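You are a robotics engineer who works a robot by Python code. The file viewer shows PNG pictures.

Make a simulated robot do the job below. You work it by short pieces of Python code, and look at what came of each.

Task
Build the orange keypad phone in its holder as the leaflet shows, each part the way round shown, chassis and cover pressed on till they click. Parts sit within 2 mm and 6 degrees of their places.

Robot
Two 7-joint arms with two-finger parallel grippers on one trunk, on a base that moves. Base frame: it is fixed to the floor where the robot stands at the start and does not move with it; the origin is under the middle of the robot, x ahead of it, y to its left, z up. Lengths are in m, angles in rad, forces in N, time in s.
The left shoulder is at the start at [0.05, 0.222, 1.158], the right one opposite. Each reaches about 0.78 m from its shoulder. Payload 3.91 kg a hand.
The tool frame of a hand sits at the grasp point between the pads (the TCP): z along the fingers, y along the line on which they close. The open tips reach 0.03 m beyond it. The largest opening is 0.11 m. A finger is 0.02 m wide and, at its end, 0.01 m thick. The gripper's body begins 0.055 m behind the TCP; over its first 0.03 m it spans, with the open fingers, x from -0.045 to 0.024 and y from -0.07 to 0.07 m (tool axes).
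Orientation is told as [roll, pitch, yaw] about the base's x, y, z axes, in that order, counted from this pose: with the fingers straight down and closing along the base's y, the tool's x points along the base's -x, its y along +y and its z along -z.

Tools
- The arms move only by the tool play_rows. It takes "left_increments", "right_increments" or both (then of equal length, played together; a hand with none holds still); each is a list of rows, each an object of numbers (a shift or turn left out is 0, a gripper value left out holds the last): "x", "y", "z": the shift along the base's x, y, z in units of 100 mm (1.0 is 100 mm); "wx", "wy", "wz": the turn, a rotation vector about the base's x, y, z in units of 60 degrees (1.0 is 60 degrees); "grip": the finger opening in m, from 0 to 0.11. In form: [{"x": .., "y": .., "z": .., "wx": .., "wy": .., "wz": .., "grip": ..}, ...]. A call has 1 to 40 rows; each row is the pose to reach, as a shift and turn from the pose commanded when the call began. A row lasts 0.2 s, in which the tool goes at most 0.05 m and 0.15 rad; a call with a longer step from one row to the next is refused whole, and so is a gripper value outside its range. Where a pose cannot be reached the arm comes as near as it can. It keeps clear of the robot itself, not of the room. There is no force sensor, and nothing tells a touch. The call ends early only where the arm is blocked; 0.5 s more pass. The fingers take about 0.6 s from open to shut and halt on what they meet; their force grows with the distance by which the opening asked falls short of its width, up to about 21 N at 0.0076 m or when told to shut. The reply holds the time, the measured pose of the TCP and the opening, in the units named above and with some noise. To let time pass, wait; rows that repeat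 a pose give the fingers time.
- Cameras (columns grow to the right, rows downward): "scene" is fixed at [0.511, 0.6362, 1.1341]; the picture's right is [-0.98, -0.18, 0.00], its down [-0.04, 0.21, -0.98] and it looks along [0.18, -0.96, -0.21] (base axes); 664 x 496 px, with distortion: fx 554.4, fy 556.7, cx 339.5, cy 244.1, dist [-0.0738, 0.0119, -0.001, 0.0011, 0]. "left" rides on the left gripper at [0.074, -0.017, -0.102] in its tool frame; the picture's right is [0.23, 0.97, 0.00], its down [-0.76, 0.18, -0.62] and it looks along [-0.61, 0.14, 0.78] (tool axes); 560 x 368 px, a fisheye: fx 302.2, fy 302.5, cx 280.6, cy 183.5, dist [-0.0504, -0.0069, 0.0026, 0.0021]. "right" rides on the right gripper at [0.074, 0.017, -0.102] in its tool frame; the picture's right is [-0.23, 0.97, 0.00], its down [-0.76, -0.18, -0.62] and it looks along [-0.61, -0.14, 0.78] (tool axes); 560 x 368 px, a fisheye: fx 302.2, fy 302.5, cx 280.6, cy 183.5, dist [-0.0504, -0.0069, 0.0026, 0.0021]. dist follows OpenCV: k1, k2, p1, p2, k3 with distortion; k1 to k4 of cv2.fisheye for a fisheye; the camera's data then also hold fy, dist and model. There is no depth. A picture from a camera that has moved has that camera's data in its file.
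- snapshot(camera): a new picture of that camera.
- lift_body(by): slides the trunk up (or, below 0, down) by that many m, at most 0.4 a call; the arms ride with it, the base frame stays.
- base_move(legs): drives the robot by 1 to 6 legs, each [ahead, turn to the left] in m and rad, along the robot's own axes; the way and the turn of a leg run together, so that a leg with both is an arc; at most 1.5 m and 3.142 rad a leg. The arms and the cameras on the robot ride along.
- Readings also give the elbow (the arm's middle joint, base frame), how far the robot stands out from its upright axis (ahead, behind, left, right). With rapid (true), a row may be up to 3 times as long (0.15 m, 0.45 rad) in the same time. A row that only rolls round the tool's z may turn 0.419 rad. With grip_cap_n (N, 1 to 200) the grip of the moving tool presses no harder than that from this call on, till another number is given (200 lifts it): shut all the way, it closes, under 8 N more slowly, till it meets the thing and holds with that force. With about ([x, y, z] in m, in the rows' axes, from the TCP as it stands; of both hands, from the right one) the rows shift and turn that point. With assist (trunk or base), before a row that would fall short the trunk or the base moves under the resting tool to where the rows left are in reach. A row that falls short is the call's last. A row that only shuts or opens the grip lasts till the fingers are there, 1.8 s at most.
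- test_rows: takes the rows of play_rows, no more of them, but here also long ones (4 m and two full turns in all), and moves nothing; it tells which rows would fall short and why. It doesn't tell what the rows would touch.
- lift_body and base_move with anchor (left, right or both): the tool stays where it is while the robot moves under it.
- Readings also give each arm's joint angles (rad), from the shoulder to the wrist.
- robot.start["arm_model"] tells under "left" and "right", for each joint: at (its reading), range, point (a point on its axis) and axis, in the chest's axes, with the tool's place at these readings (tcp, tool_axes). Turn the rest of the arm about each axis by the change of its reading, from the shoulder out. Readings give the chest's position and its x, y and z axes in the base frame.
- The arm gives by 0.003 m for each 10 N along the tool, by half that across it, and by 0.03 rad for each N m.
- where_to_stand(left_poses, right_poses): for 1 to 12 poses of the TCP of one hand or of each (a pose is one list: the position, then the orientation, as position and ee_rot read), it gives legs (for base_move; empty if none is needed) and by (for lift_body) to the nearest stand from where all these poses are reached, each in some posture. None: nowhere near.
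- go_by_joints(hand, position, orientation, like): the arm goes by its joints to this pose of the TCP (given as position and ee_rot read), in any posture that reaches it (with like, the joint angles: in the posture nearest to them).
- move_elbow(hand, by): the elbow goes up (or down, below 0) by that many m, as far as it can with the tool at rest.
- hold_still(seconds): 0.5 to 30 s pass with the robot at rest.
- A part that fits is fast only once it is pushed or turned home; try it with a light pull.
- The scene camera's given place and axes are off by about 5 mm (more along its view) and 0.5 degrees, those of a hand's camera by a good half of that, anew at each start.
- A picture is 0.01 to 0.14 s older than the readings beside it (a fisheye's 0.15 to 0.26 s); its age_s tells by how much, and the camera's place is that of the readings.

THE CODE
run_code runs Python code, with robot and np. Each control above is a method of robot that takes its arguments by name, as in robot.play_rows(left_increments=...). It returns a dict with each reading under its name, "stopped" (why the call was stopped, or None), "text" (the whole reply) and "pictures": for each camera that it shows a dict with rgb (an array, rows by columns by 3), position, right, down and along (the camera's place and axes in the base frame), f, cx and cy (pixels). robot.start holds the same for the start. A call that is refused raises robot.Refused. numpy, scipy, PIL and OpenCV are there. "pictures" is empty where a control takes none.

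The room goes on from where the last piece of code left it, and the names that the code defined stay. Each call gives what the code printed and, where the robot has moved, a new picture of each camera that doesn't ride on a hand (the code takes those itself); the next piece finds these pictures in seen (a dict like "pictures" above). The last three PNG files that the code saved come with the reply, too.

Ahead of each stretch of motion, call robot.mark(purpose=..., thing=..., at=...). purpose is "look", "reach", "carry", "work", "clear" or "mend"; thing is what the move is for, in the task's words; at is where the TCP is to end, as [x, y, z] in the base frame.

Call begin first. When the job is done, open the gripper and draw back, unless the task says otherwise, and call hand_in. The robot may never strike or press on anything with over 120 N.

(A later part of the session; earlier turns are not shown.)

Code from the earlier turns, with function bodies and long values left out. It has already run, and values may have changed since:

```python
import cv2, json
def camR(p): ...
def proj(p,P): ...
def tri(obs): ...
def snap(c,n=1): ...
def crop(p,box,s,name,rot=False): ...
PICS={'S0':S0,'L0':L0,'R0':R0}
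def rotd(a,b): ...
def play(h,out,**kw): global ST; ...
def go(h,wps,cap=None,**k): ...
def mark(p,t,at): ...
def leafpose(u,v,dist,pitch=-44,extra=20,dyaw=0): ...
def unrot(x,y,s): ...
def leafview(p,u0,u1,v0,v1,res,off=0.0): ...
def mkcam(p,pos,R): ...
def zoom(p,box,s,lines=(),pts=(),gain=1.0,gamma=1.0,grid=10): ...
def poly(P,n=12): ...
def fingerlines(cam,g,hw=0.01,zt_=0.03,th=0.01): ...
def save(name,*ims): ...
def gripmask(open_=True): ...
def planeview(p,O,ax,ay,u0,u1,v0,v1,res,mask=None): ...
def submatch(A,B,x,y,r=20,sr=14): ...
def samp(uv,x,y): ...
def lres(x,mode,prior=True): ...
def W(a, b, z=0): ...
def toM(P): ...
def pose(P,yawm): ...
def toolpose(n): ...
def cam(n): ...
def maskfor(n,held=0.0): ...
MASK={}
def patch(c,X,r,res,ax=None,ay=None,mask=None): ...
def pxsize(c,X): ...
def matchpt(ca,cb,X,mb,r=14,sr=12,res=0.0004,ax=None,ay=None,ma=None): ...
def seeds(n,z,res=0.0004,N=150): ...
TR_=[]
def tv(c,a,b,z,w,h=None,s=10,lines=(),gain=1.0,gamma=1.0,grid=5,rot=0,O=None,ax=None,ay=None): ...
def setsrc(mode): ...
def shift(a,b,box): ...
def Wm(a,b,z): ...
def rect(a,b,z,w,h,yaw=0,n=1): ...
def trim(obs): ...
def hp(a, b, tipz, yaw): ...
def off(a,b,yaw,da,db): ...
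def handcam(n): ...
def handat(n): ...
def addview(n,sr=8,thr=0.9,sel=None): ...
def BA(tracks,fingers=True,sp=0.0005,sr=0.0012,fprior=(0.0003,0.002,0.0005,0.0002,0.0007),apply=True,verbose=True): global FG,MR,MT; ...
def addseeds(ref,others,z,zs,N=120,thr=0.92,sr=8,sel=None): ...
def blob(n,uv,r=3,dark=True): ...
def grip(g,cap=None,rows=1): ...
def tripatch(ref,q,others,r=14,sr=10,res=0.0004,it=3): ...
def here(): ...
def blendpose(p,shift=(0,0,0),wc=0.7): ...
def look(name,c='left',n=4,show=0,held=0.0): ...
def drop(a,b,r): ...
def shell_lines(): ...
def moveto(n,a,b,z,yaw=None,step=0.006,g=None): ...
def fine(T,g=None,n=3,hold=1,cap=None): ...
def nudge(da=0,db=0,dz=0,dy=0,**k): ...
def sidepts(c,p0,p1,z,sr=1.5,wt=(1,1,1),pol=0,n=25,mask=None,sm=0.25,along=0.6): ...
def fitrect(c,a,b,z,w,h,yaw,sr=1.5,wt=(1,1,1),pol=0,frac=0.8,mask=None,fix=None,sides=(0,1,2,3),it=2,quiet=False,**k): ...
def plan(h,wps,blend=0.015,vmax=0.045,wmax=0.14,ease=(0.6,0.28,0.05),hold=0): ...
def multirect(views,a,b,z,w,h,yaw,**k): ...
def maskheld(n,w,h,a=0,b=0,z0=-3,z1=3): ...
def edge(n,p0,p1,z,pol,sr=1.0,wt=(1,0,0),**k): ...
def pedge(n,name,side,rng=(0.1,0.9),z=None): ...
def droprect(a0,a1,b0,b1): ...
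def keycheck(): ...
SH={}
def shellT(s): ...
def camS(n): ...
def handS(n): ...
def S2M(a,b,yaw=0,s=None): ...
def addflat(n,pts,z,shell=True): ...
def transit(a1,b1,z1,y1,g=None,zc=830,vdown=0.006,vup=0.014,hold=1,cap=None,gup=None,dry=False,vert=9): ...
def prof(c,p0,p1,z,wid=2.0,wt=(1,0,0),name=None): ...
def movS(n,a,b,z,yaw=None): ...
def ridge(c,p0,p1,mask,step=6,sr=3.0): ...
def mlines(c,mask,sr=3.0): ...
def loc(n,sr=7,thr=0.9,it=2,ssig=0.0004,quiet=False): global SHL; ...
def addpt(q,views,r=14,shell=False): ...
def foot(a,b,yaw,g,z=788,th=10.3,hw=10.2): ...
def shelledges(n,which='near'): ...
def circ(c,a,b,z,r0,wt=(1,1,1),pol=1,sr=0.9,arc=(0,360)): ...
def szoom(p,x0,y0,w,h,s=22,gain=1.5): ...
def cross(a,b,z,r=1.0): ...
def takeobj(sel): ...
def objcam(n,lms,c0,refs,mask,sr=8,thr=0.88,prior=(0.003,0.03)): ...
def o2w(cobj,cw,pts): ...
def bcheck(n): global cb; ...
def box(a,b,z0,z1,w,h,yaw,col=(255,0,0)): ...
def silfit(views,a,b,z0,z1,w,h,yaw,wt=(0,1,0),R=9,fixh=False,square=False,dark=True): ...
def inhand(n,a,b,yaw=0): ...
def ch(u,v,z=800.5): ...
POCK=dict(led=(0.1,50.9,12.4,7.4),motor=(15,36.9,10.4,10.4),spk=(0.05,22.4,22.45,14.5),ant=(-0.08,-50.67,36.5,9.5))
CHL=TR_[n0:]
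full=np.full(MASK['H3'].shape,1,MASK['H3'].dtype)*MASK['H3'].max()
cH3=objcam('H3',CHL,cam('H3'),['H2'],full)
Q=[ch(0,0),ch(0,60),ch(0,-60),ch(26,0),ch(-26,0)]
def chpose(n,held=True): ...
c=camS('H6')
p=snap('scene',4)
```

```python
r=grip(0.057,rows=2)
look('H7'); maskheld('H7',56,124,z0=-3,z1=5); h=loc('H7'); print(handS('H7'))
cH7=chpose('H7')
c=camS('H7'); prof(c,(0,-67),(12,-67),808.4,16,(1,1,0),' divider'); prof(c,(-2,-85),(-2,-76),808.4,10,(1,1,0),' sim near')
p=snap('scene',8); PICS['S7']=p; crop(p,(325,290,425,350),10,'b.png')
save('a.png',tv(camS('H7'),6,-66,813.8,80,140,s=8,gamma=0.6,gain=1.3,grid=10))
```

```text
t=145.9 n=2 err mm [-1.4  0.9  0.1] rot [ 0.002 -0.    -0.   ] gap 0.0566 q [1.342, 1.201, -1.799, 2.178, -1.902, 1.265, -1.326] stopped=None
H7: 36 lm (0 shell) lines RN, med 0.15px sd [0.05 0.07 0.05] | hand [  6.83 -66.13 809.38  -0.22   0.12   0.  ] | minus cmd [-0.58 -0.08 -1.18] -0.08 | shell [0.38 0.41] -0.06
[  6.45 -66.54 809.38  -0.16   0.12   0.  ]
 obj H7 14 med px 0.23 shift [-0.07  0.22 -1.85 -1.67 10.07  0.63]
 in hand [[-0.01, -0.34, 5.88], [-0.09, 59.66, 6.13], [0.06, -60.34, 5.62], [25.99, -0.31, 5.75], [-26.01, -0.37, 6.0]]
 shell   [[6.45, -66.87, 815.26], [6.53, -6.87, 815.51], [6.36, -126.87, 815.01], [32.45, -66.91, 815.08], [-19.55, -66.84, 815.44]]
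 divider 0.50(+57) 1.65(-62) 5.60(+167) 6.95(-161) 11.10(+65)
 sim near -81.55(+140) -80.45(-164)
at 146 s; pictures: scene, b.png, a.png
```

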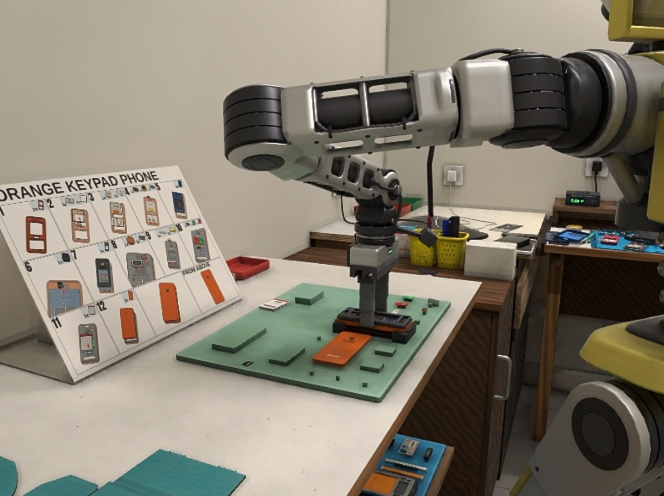

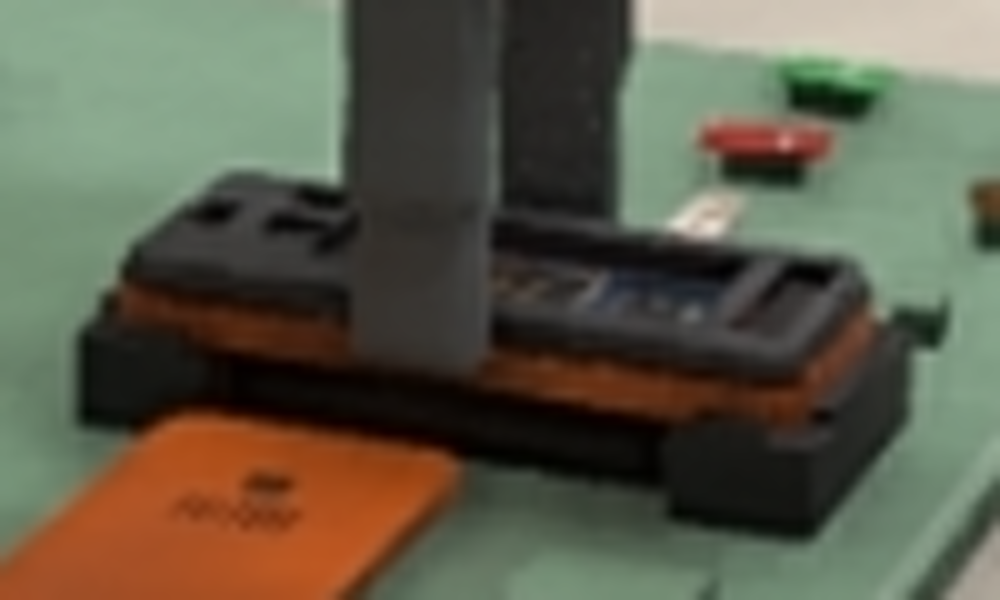

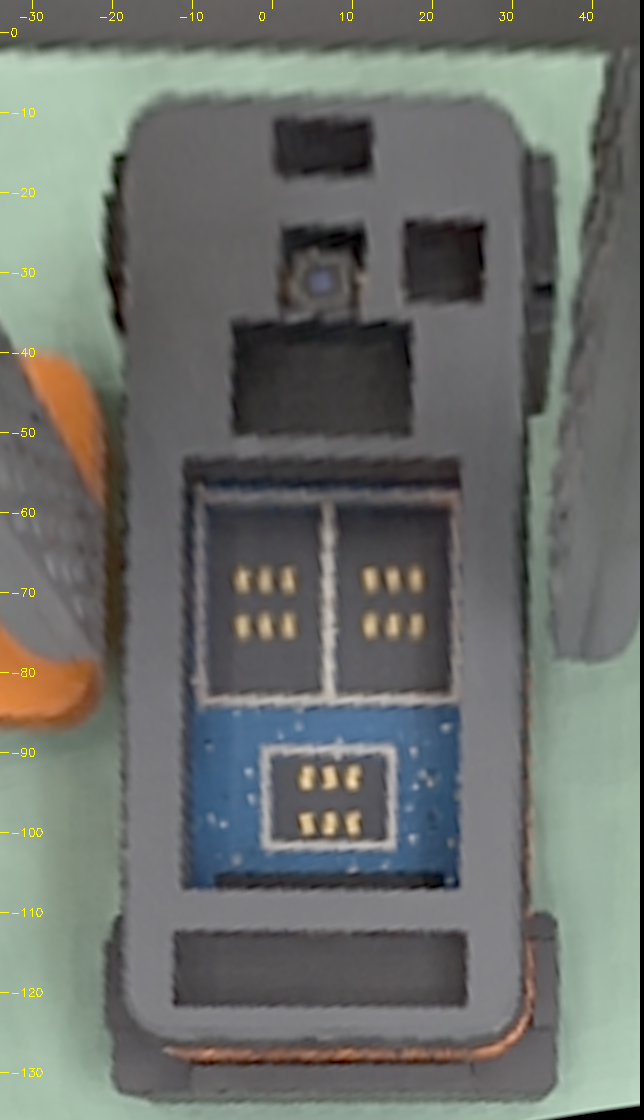

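```python
a,b,z,y=here(); print(a,b,z,y)
mark('work','chassis',hp(a,b,815,y))
def rows_(L): return np.array([np.r_[hp(*p[:4]),p[4]] for p in L])
g0=0.057;g1=0.036
L=[(a,b,z+4,y,g0),(a,b,z+9,y,g0),(a,b,z+11.5,y,g0),(a,b,z+12,y,g1),(a,b,z+12,y,g1),(a,b,z+10.5,y,g1),(a,b,z+8,y,g1),(a,b,z+6,y,g1),(a,b,z+4,y,g1),(a,b,z+2,y,g1),(a,b,z+0.5,y,g1),(a,b,z-0.5,y,g1),(a,b,z-0.5,y,g1)]
r=play('left',rows_(L))
look('H8'); maskheld('H8',56,124,z0=-3,z1=5); h=loc('H8'); print(handS('H8'))
def chpose(n,ref='H7'):
    # start from the last known pose of the chassis in the shell
    cs=camS(n); cr=camS(ref); R=camR(cH7)@camR(cr).T
    c0=mkcam(PICS[n],cH7['position']+R@(cs['position']-cr['position']),R@camR(cs))
    co=objcam(n,CHL,c0,['H2'],MASK0(n))
    print(' shell  ',o2w(co,camS(n),Q).round(2).tolist()); return co
def MASK0(n): return maskfor(n,0.0)
cH8=chpose('H8')
p=snap('scene',8); PICS['S8']=p; crop(p,(325,290,425,350),10,'b.png')
save('a.png',tv(camS('H8'),6,-66,813.8,80,140,s=8,gamma=0.6,gain=1.3,grid=10))
```

```text
7.408639985053058 -66.05373576973577 810.5600000000001 -0.14254011196206065
t=150.3 n=13 err mm [-1.  -1.1  5.3] rot [ 0.  0. -0.] gap 0.0355 q [1.346, 1.204, -1.785, 2.185, -1.89, 1.276, -1.332] stopped=None
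H8: 37 lm (0 shell) lines RN, med 0.16px sd [0.06 0.07 0.05] | hand [  7.35 -66.41 815.16  -0.25   0.    -0.  ] | minus cmd [-0.06 -0.36  5.1 ] -0.11 | shell [0.38 0.41] -0.06
[  6.97 -66.82 815.16  -0.19   0.    -0.  ]
 obj H8 7 med px 0.21 shift [-0.2  -0.05  1.52 -2.33 -3.1  -0.42]
 shell   [[6.63, -66.77, 813.7], [6.69, -6.77, 814.05], [6.57, -126.77, 813.35], [32.63, -66.79, 813.43], [-19.37, -66.74, 813.97]]
at 150 s; pictures: scene, b.png, a.png
```

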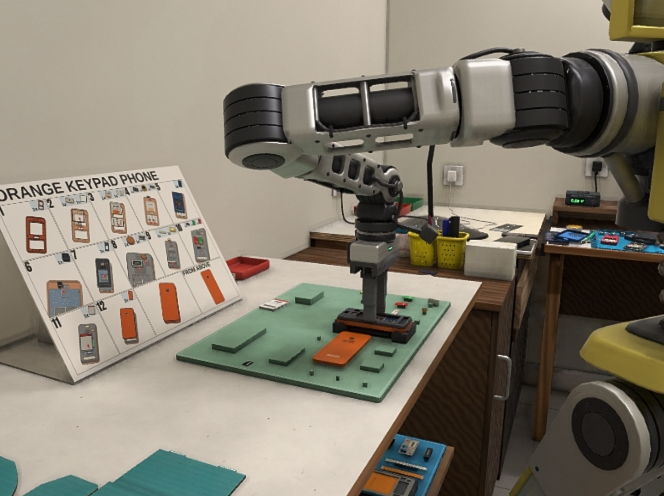

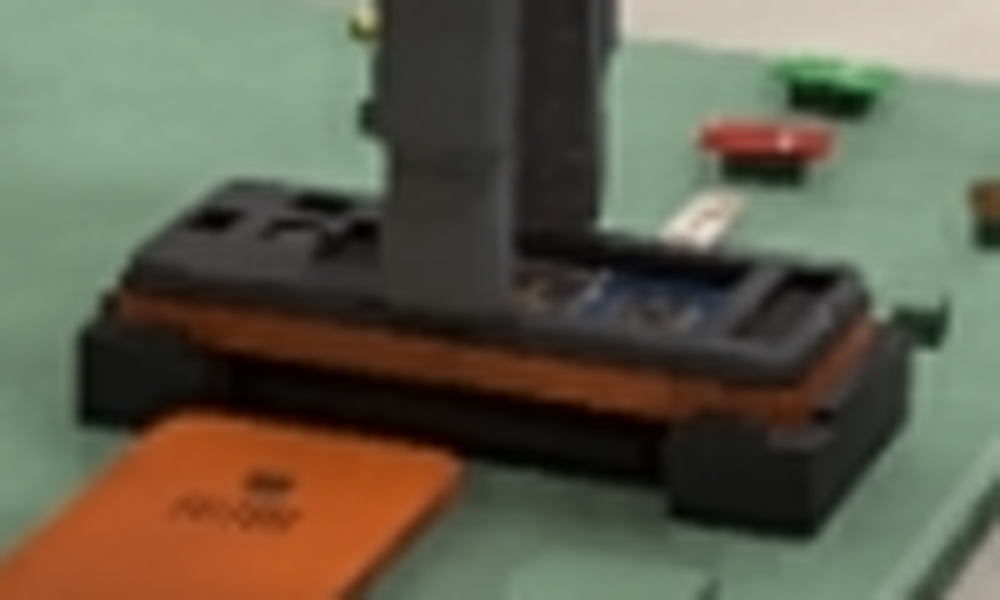

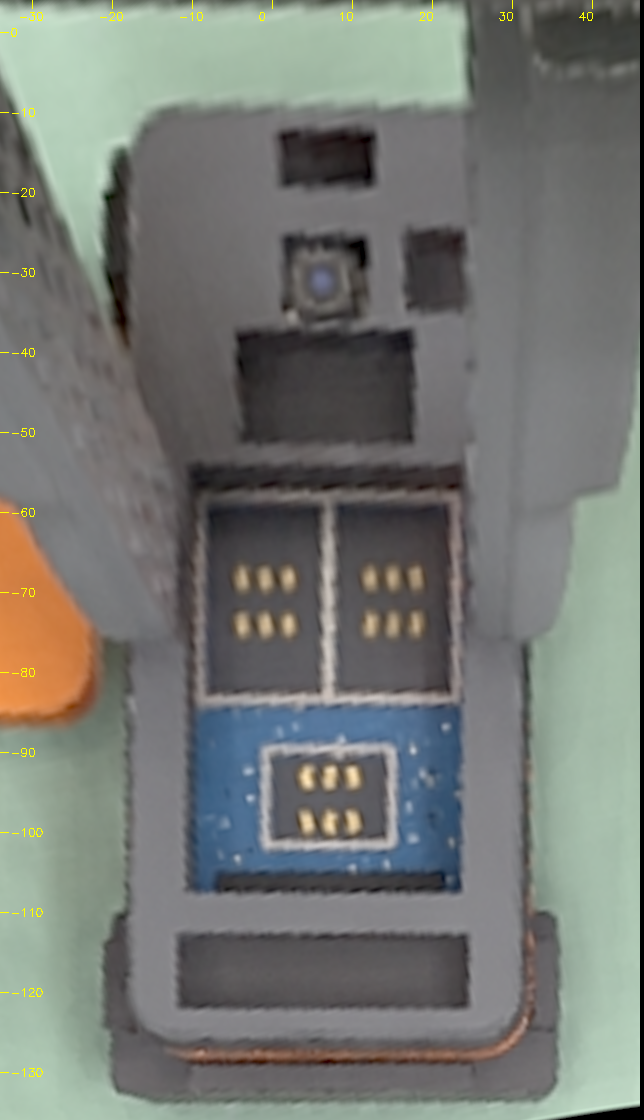

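```python
a,b,z,y=here()
r=play('left',rows_([(a,b,z-2,y,g1),(a,b,z-4,y,g1),(a,b,z-4,y,g1)]))
look('H9'); maskheld('H9',56,124,z0=-3,z1=5); h=loc('H9'); print(handS('H9'))
cH9=chpose('H9')
def pockS(n,z,which=None):
    c=camS(n)
    for k,(u,v,w,h_) in POCK.items():
        if which and k not in which: continue
        try: print('  ',n,k,fitrect(c,6.5+u,-66.7+v,z,w,h_,0,sr=1.2,wt=(1,1,1),mask=None,quiet=True).round(2))
        except Exception as e: print(k,e)
for n in ['H7','H8','H9']: pockS(n,813.8,['led','spk','ant'])
```

```text
t=151.0 n=3 err mm [-1.  -1.1  9.3] rot [-0.    -0.002 -0.   ] gap 0.0355 q [1.344, 1.204, -1.784, 2.182, -1.892, 1.276, -1.332] stopped=None
H9: 0 lm (0 shell) lines N, med 0.00px sd [0.2  0.59 0.6 ] | hand [  7.47 -66.61 808.57  -0.29  -0.    -0.06] | minus cmd [ 0.06 -0.56  2.51] -0.15 | shell [0.38 0.41] -0.06
[  7.09 -67.02 808.57  -0.23  -0.    -0.06]
 obj H9 7 med px 0.24 shift [-0.35  0.25  8.01 -0.83 -1.87  0.42]
 shell   [[6.76, -67.01, 807.24], [6.87, -7.01, 807.51], [6.65, -127.01, 806.96], [32.76, -67.06, 807.0], [-19.24, -66.96, 807.47]]
   H7 led [  6.38 -14.39  12.53   7.49  -0.05]
   H7 spk [  6.23 -43.3   22.67  14.52   0.12]
   H7 ant [   5.99 -117.04   36.86    9.64   -0.07]
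   H8 led [  6.89 -15.7   12.15   7.37  -0.54]
   H8 spk [  6.7  -44.31  22.23  14.37   0.37]
   H8 ant [   6.32 -117.32   36.59    9.55   -0.04]
   H9 led [  7.72 -15.19  12.17   6.84  -3.43]
   H9 spk [  6.71 -44.23  23.12  15.08   0.88]
   H9 ant [   7.28 -118.02   34.82    9.48    0.27]
at 151 s; pictures: scene
```

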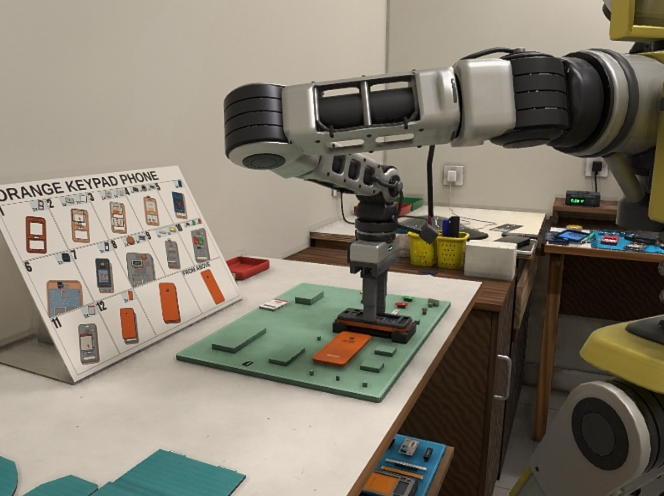

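```python
d=np.abs(PICS['H9']['f32']-PICS['H8']['f32']).mean(); print('diff H8-H9',d)
a,b,z,y=here()
mark('clear','chassis',hp(a,b,822,y))
r=play('left',rows_([(a,b,z+5,y,g1),(a,b,z+11,y,g1),(a,b,z+15,y,g1),(a,b,z+17,y,g1),(a,b,z+17,y,g1)]))
look('H10',show=2.5); maskheld('H10',56,124,z0=-9,z1=-4); h=loc('H10'); print(handS('H10'))
cH10=chpose('H10')
for n in ['H8','H10']: pockS(n,813.8,['led','spk','ant'])
p=snap('scene',8); PICS['S10']=p
def sc(p,box,k): x0,y0,x1,y1=box; return cv2.resize(np.clip(p['f32'][y0:y1,x0:x1]*1.5,0,255).astype(np.uint8),None,fx=k,fy=k,interpolation=cv2.INTER_CUBIC)
save('b.png',np.vstack([sc(PICS[n],(325,300,425,345),10) for n in ['S7','S8','S10']]))
```

```text
diff H8-H9 5.826962
t=152.2 n=5 err mm [-0.5  0.1 -0.8] rot [ 0.002 -0.    -0.   ] gap 0.0355 q [1.356, 1.215, -1.773, 2.199, -1.876, 1.297, -1.332] stopped=None
H10: 40 lm (0 shell) lines RN, med 0.17px sd [0.06 0.06 0.05] | hand [  7.01 -66.09 821.28  -0.27   0.08  -0.  ] | minus cmd [-0.4  -0.04 -1.78] -0.13 | shell [0.38 0.41] -0.06
[  6.63 -66.5  821.28  -0.21   0.08  -0.  ]
 obj H10 7 med px 0.16 shift [-0.27 -0.04  1.4  -2.67 -2.78 -0.53]
 shell   [[6.7, -66.77, 813.81], [6.76, -6.77, 814.19], [6.65, -126.76, 813.44], [32.7, -66.79, 813.55], [-19.3, -66.74, 814.08]]
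   H8 led [  6.89 -15.7   12.15   7.37  -0.54]
   H8 spk [  6.7  -44.31  22.23  14.37   0.37]
   H8 ant [   6.32 -117.32   36.59    9.55   -0.04]
   H10 led [  6.9  -15.61  12.32   7.35  -0.61]
   H10 spk [  6.79 -44.25  22.22  14.33  -0.05]
   H10 ant [   6.35 -117.26   36.62    9.53   -0.13]
at 152 s; pictures: scene, H10.png, b.png
```

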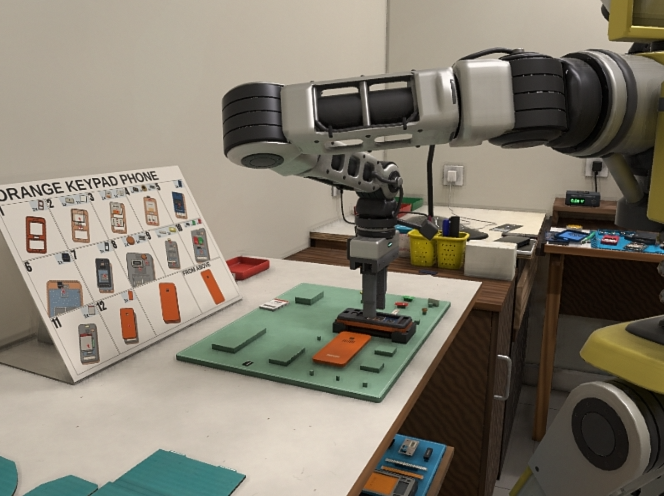

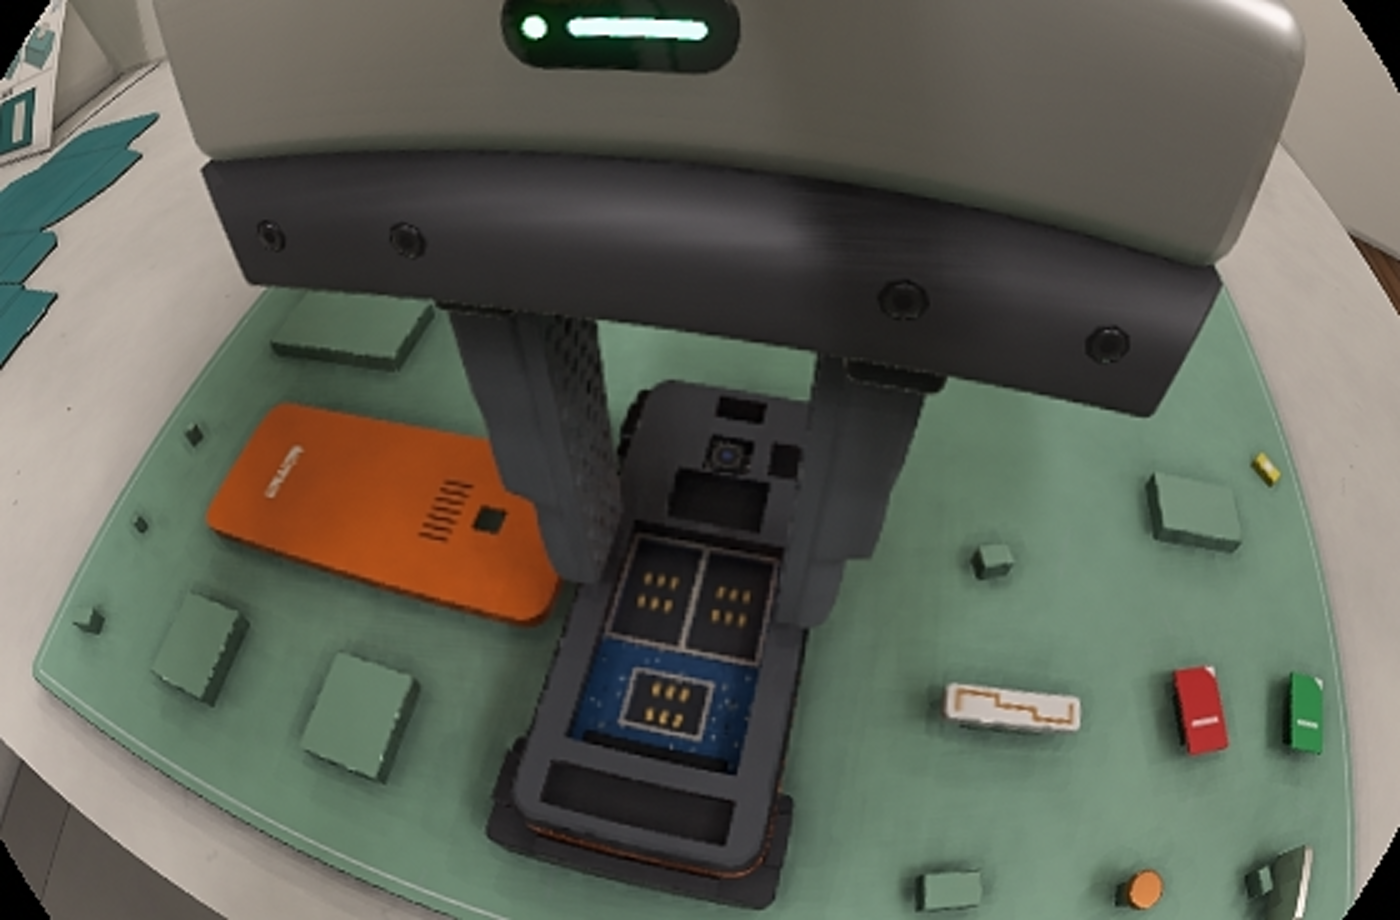

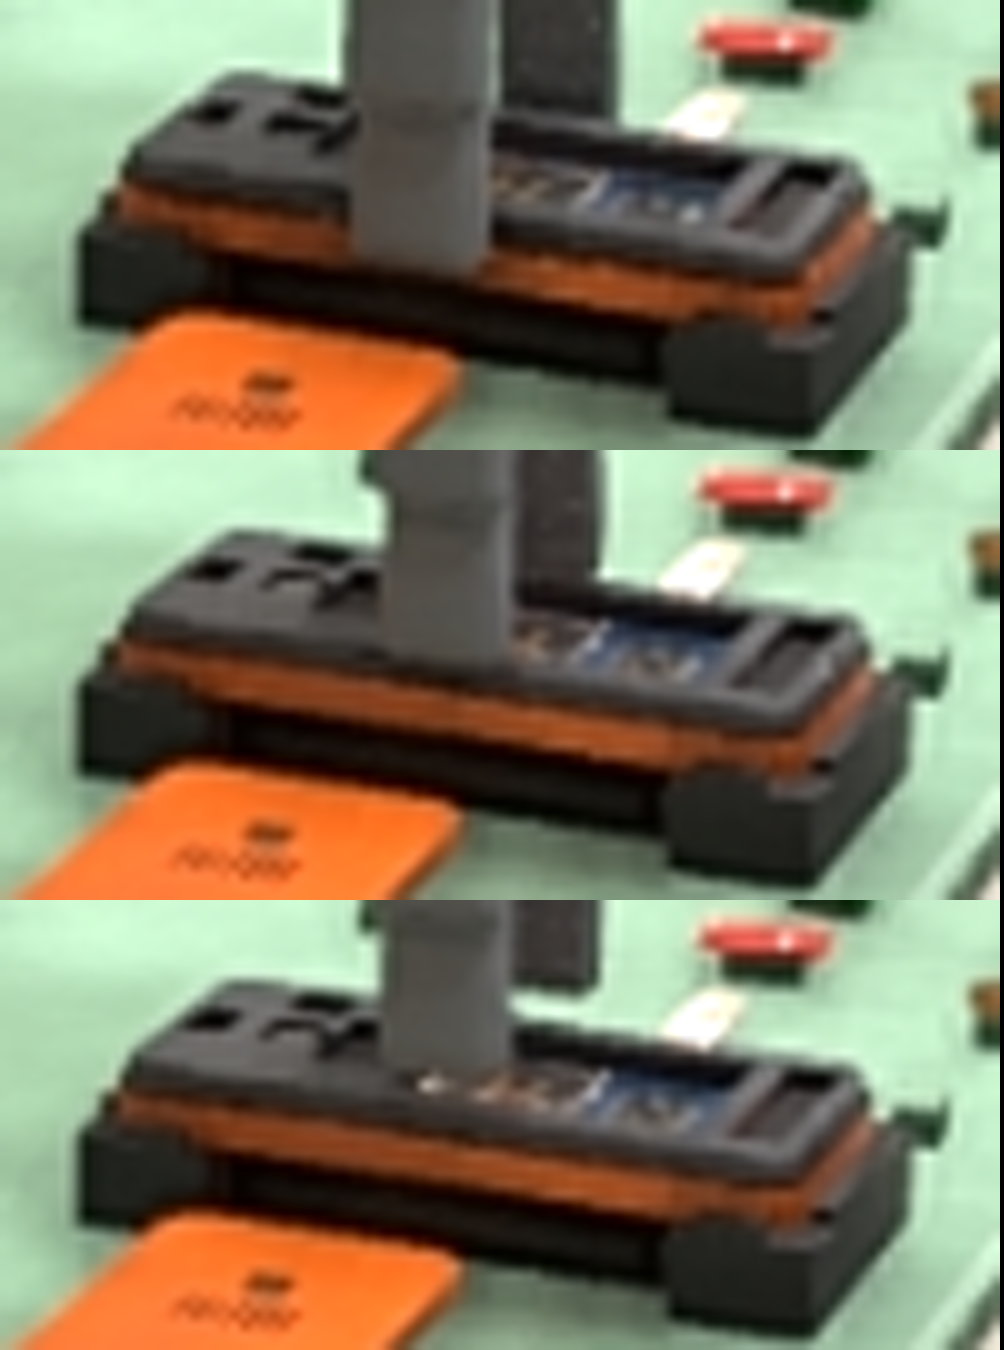

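```python
MASK['H10']=maskfor('H10',0.0)
for t in TR_:
    if t.get('shell') and not t.get('gone'):
        p=toM(t['X'])*1000
        if not(-8<p[0]<21 and -101<p[1]<-60): t['gone']=True
print([ (toM(t['X'])*1000).round(1).tolist() for t in TR_ if t.get('shell') and not t.get('gone')])
addflat('H10',[(6.35+sx*18.3,-117.26+sy*4.77) for sx in(-1,1) for sy in(-1,1)],813.6)
addflat('H10',[(6.75+sx*11.1,-44.25+sy*7.2) for sx in(-1,1) for sy in(-1,1)]+[(6.9+sx*6.15,-15.65+sy*3.7) for sx in(-1,1) for sy in(-1,1)],813.9)
for n in ['N6','J4','B4','K3','D1','E1','L1','M1','H4','H7','H10','C4','E6','W5','N5']:
    print(n,(toM(cam(n)['position'])*1000).round(0))
ims=[tv(cam(n),176,-122,790,40,40,s=10,gamma=0.7,gain=1.2) for n in ['N6','J4','B4','K3','H7','H10','M1','L1']]
save('a.png',np.vstack([np.hstack(ims[:4]),np.hstack(ims[4:])]))
```

```text
[[12.3, -88.9, 807.8], [5.8, -79.5, 808.3], [4.8, -90.0, 807.9], [20.3, -78.0, 808.1], [0.4, -70.8, 807.5], [18.8, -64.6, 807.3], [11.3, -71.3, 807.9], [-4.7, -65.1, 807.8], [10.6, -64.2, 807.5], [-4.6, -84.5, 808.0]]
N6 [  25. -152.  956.]
J4 [  20. -191.  952.]
B4 [  25. -138.  954.]
K3 [-13. -21. 948.]
D1 [174.   0. 923.]
E1 [169. 211. 934.]
L1 [ 207. -213. 1201.]
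M1 [  33.  -79. 1074.]
H4 [  26. -143.  954.]
H7 [  25. -144.  945.]
H10 [  25. -144.  957.]
C4 [  43. -189.  951.]
E6 [-11.  59. 952.]
W5 [ 84. -25. 952.]
N5 [ -27. -127.  978.]
at 152 s; pictures: a.png
```

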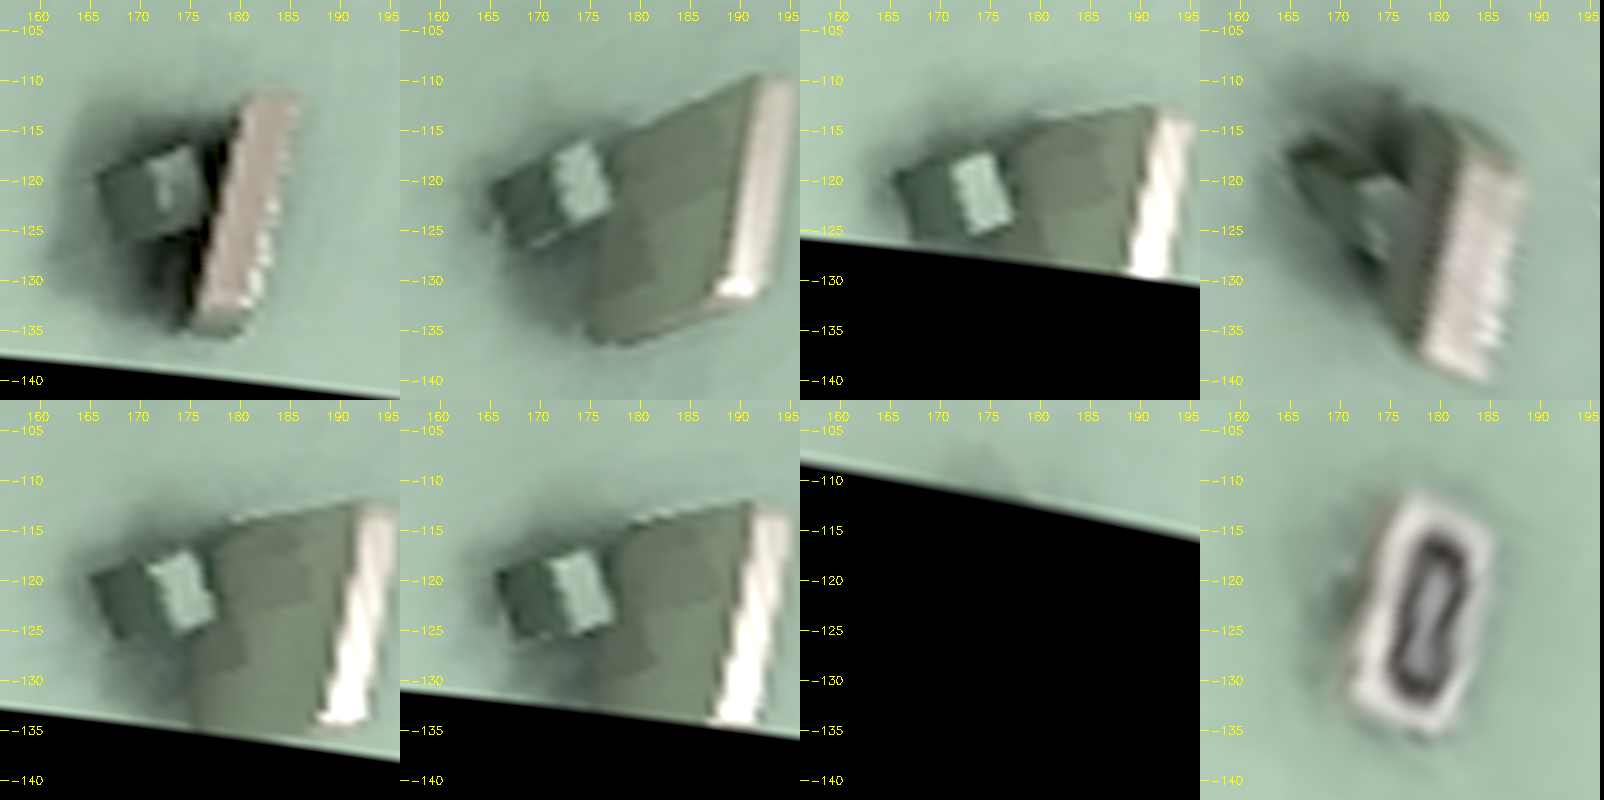

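```python
ims=[]
for n in PICS:
    if n in('R0',) : continue
    try: c=cam(n)
    except Exception as e: continue
    uv=proj(c,Wm(178,-123,792))[0]; H_,W_=c['f32'].shape[:2]
    d=Wm(178,-123,792)-c['position']
    if 3<uv[0]<W_-3 and 3<uv[1]<H_-3 and d@c['along']>0 and (n not in MASK or MASK[n][int(uv[1]),int(uv[0])]):
        im=tv(c,180,-123,790,44,40,s=4.5,gamma=0.7,gain=1.1,grid=0); cv2.putText(im,n,(3,14),0,0.5,(255,255,0),1); ims.append(im)
print(len(ims))
while len(ims)%8: ims.append(np.zeros_like(ims[0]))
save('a.png',np.vstack([np.hstack(ims[i:i+8]) for i in range(0,len(ims),8)]))
```

```text
23
at 152 s; pictures: a.png
```

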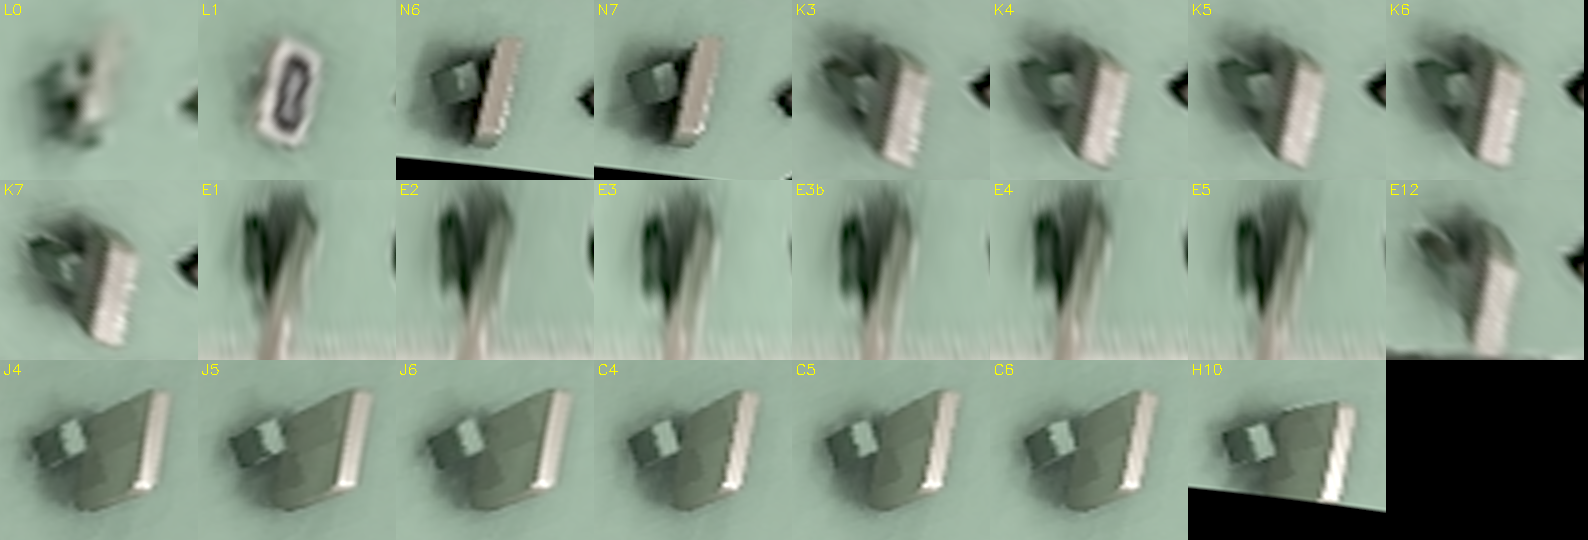

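```python
drop(180,-123,18)
print(transit(126.9,-121.9,806,0,g=0.014,zc=826,dry=True))
mark('reach','vibration motor',hp(126.7,-121.8,796.9,0))
r=transit(126.9,-121.9,806,0,g=0.014,zc=826)
look('V1',show=2.5); h=loc('V1')
save('a.png',tv(cam('V1'),126,-122,796.9,36,36,s=20,gamma=0.8),tv(cam('V1'),180,-122,790,36,36,s=20,gamma=0.8))
```

```text
9 rows: every row is in reach
{'stopped': None, 'text': 'every row is in reach', 'every row is in reach': '', 'pictures': {}}
t=154.2 n=10 err mm [1.  0.1 0.3] rot [ 0.004 -0.001 -0.001] gap 0.0136 q [1.321, 0.731, -1.744, 1.974, -1.88, 1.342, -1.068] stopped=None
V1: 18 lm (4 shell) lines RN, med 0.39px sd [0.09 0.15 0.15] | hand [ 126.31 -121.78  805.6    -0.19    0.12    0.02] | minus cmd [-0.59  0.12 -0.4 ] -0.19 | shell [0.18 0.48] -0.59
at 154 s; pictures: scene, V1.png, a.png
```

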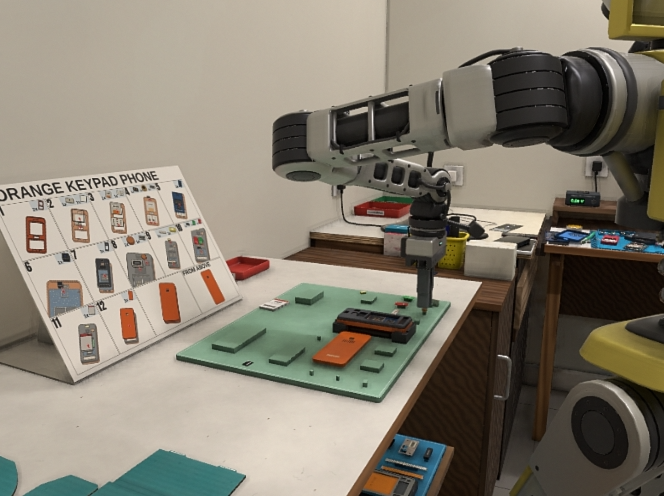

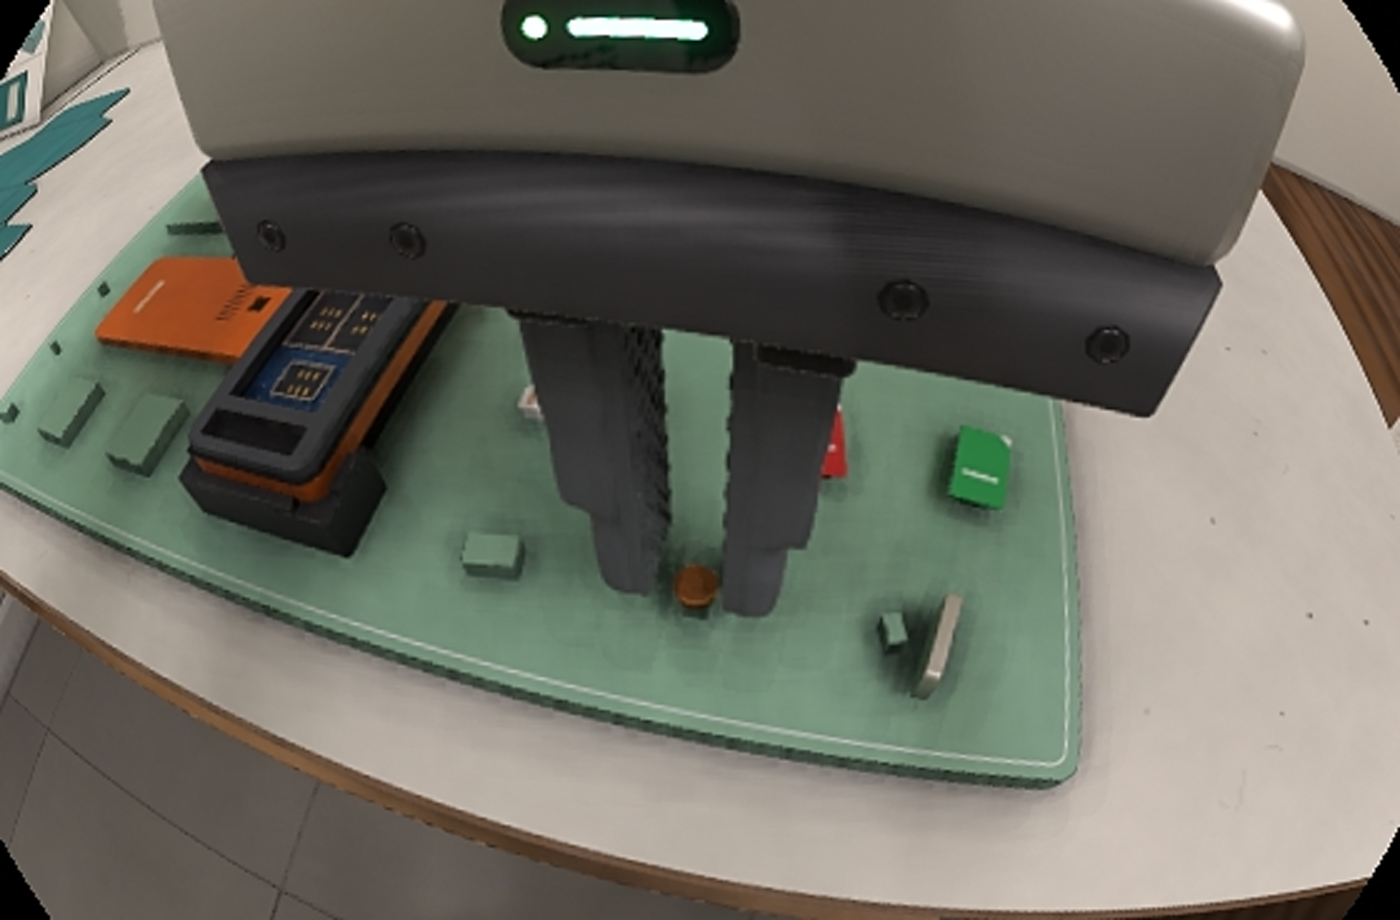

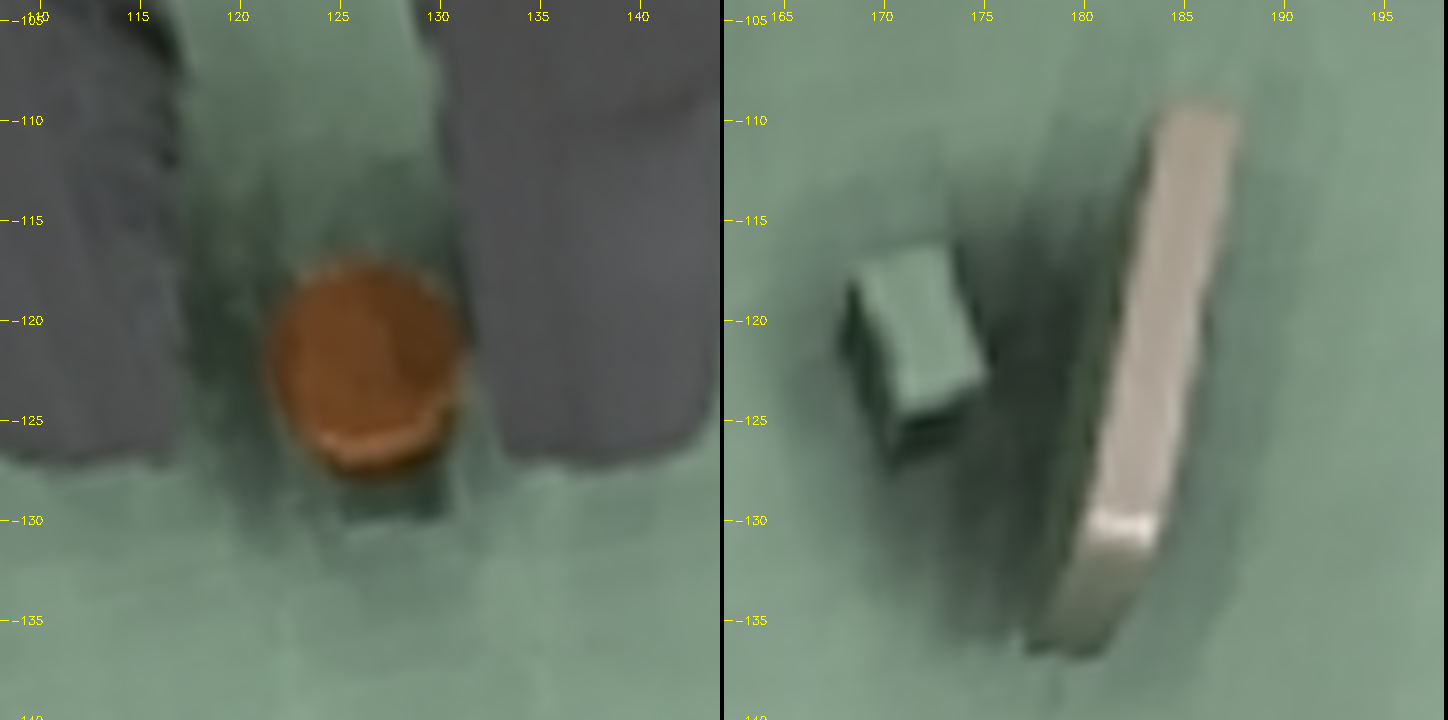

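```python
SHL=SH['H10'].copy(); SH['V1']=SHL.copy(); h=loc('V1',ssig=0.00002); SHL=SH['H10'].copy()
obs=[]
for n,arc in [('V1',(-20,200)),('J4',(-80,110)),('C4',(-80,110)),('H7',(-80,110)),('K4',(-130,60))]:
    x=circ(cam(n),126.4,-121.8,796.9,4.8,wt=(1,-1,0),pol=0,sr=1.0,arc=arc); obs.append((cam(n),proj(cam(n),Wm(x[0],x[1],796.9))[0]))
X,e=tri(obs); print(toM(X)*1000,e)
ims=[tv(cam(n),180,-122,799.9,30,36,s=14,gamma=0.8) for n in ['V1','J4','C4']]
save('a.png',*ims)
ims=[tv(cam(n),126.4,-122,796.9,24,24,s=18,gamma=0.8,lines=[(np.array([[126.35+4.8*np.cos(t),-121.75+4.8*np.sin(t),z] for t in np.linspace(0,6.3,40)]),(0,255,255)) for z in(796.9,793.5)]) for n in ['V1','J4','K4']]
save('b.png',*ims)
```

```text
V1: 19 lm (5 shell) lines RN, med 0.57px sd [0.08 0.12 0.11] | hand [ 126.35 -121.75  805.53   -0.18    0.13    0.01] | minus cmd [-0.55  0.15 -0.47] -0.18 | shell [0.38 0.41] -0.06
circle [ 126.29 -121.85    4.83] 19 0.06
circle [ 126.03 -121.78    4.95] 16 0.06
circle [ 126.1  -121.78    4.95] 16 0.07
circle [ 126.3  -121.67    4.78] 16 0.04
circle [ 126.45 -121.68    4.72] 16 0.12
[ 126.27576786 -121.70416466  796.79678788] [array([-0. ,  0.1]), array([-0.2,  0. ]), array([-0.2,  0. ]), array([ 0.1, -0.1]), array([-0.2, -0.1])]
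at 154 s; pictures: a.png, b.png
```

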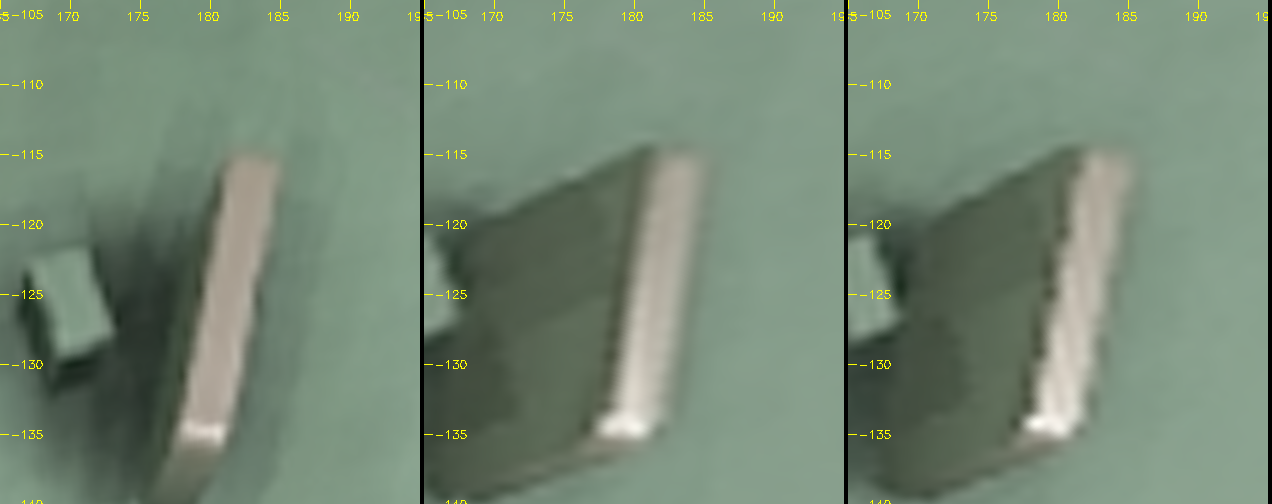

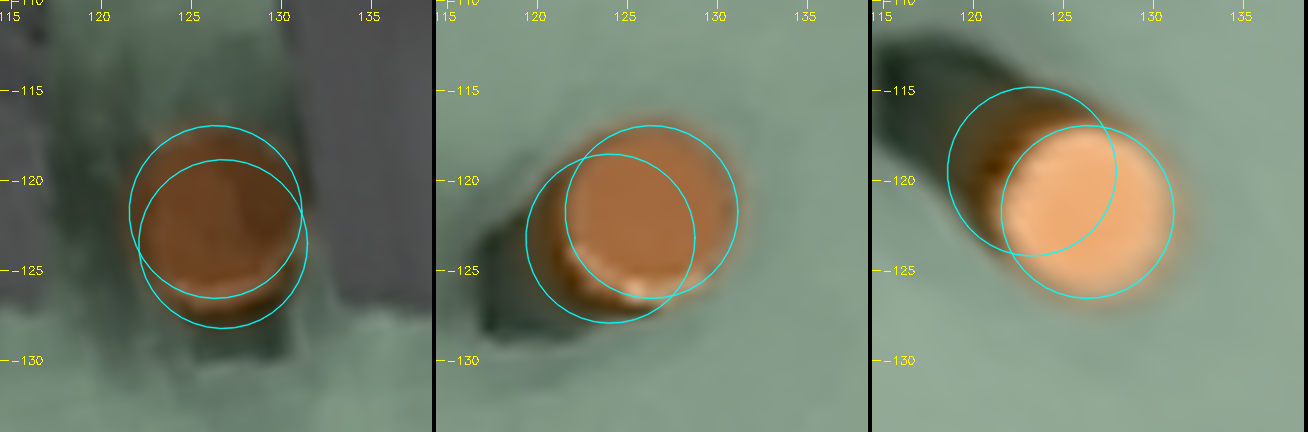

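```python
def locx(n):
    global SHL
    s=SHL.copy(); SH[n]=s.copy(); h=loc(n,ssig=0.00002); SHL=s; return h
r=fine(moveto('V1',126.55,-121.75,796.6,0),n=5,hold=2)
look('V2'); h=locx('V2')
x=circ(cam('V2'),126.3,-121.8,796.8,4.8,wt=(1,-1,0),pol=0,sr=1.0,arc=(-20,200)); print(inhand('V2',x[0],x[1]))
def cyl(a,b,r,zs,col=(0,255,255)): return [(np.array([[a+r*np.cos(t),b+r*np.sin(t),z] for t in np.linspace(0,6.3,40)]),col) for z in zs]
save('a.png',tv(cam('V2'),126,-122,796.8,36,36,s=20,gamma=0.7,lines=cyl(126.28,-121.75,4.8,(796.8,793.4))))
```

```text
t=155.7 n=7 err mm [ 0.8 -0.   0.3] rot [ 0.004  0.    -0.004] gap 0.0136 q [1.307, 0.726, -1.751, 1.962, -1.895, 1.328, -1.07] stopped=None
V2: 14 lm (3 shell) lines RN, med 0.55px sd [0.08 0.12 0.12] | hand [ 126.35 -121.65  796.38   -0.15    0.19    0.05] | minus cmd [-0.75  0.25 -0.69] -0.33 | shell [0.38 0.4 ] -0.07
circle [ 126.57 -121.73    4.78] 19 0.06
[ 0.22 -0.08  0.15]
at 156 s; pictures: scene, a.png
```

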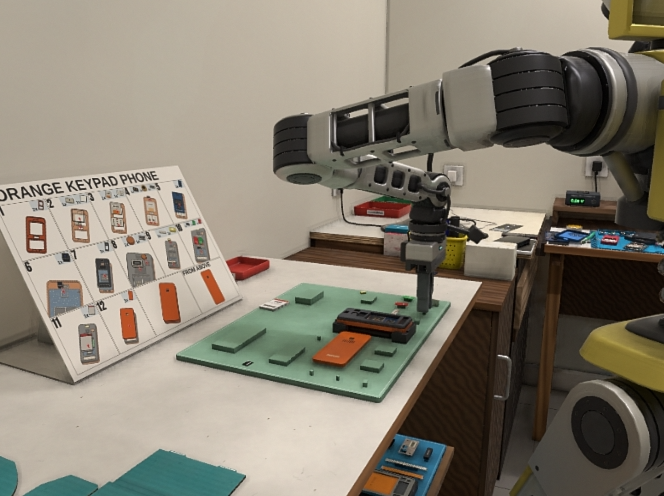

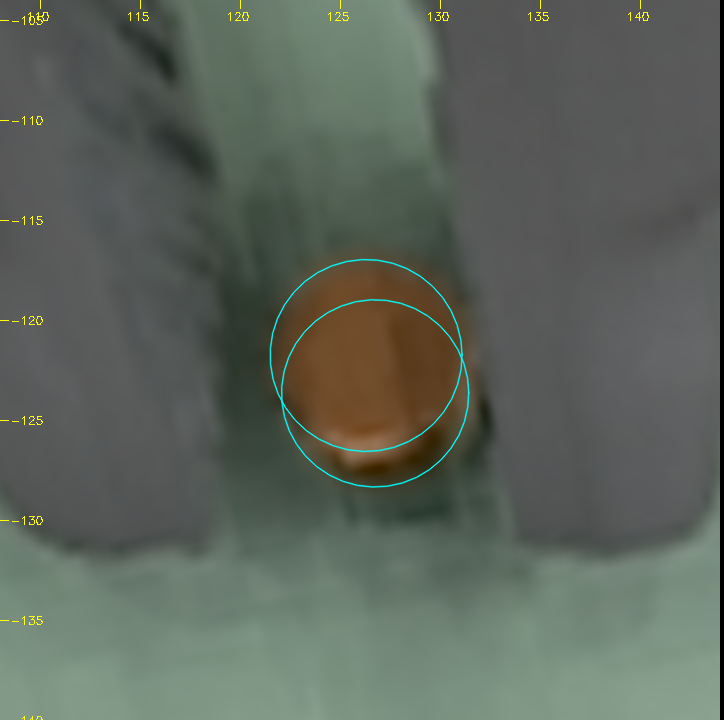

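```python
r=grip(0.0078,cap=2.2,rows=2)
look('V3',held=0.010); h=locx('V3')
ims=[tv(handcam(n),0,0,0.4,22,22,s=30,gamma=0.6,gain=1.3,lines=cyl(-0.3,-0.08,4.8,(0.4,-3.0))) for n in ['V2','V3']]
save('a.png',*ims)
```

```text
t=156.5 n=2 err mm [ 0.8 -1.2 -0.9] rot [0.004 0.001 0.005] gap 0.0102 q [1.304, 0.726, -1.751, 1.962, -1.897, 1.326, -1.061] stopped=None
V3: 13 lm (3 shell) lines RN, med 0.57px sd [0.08 0.13 0.12] | hand [ 126.32 -121.7   795.63    0.34    0.18    0.08] | minus cmd [-0.78  0.2  -1.44] 0.16 | shell [0.38 0.41] -0.07
at 157 s; pictures: scene, a.png
```

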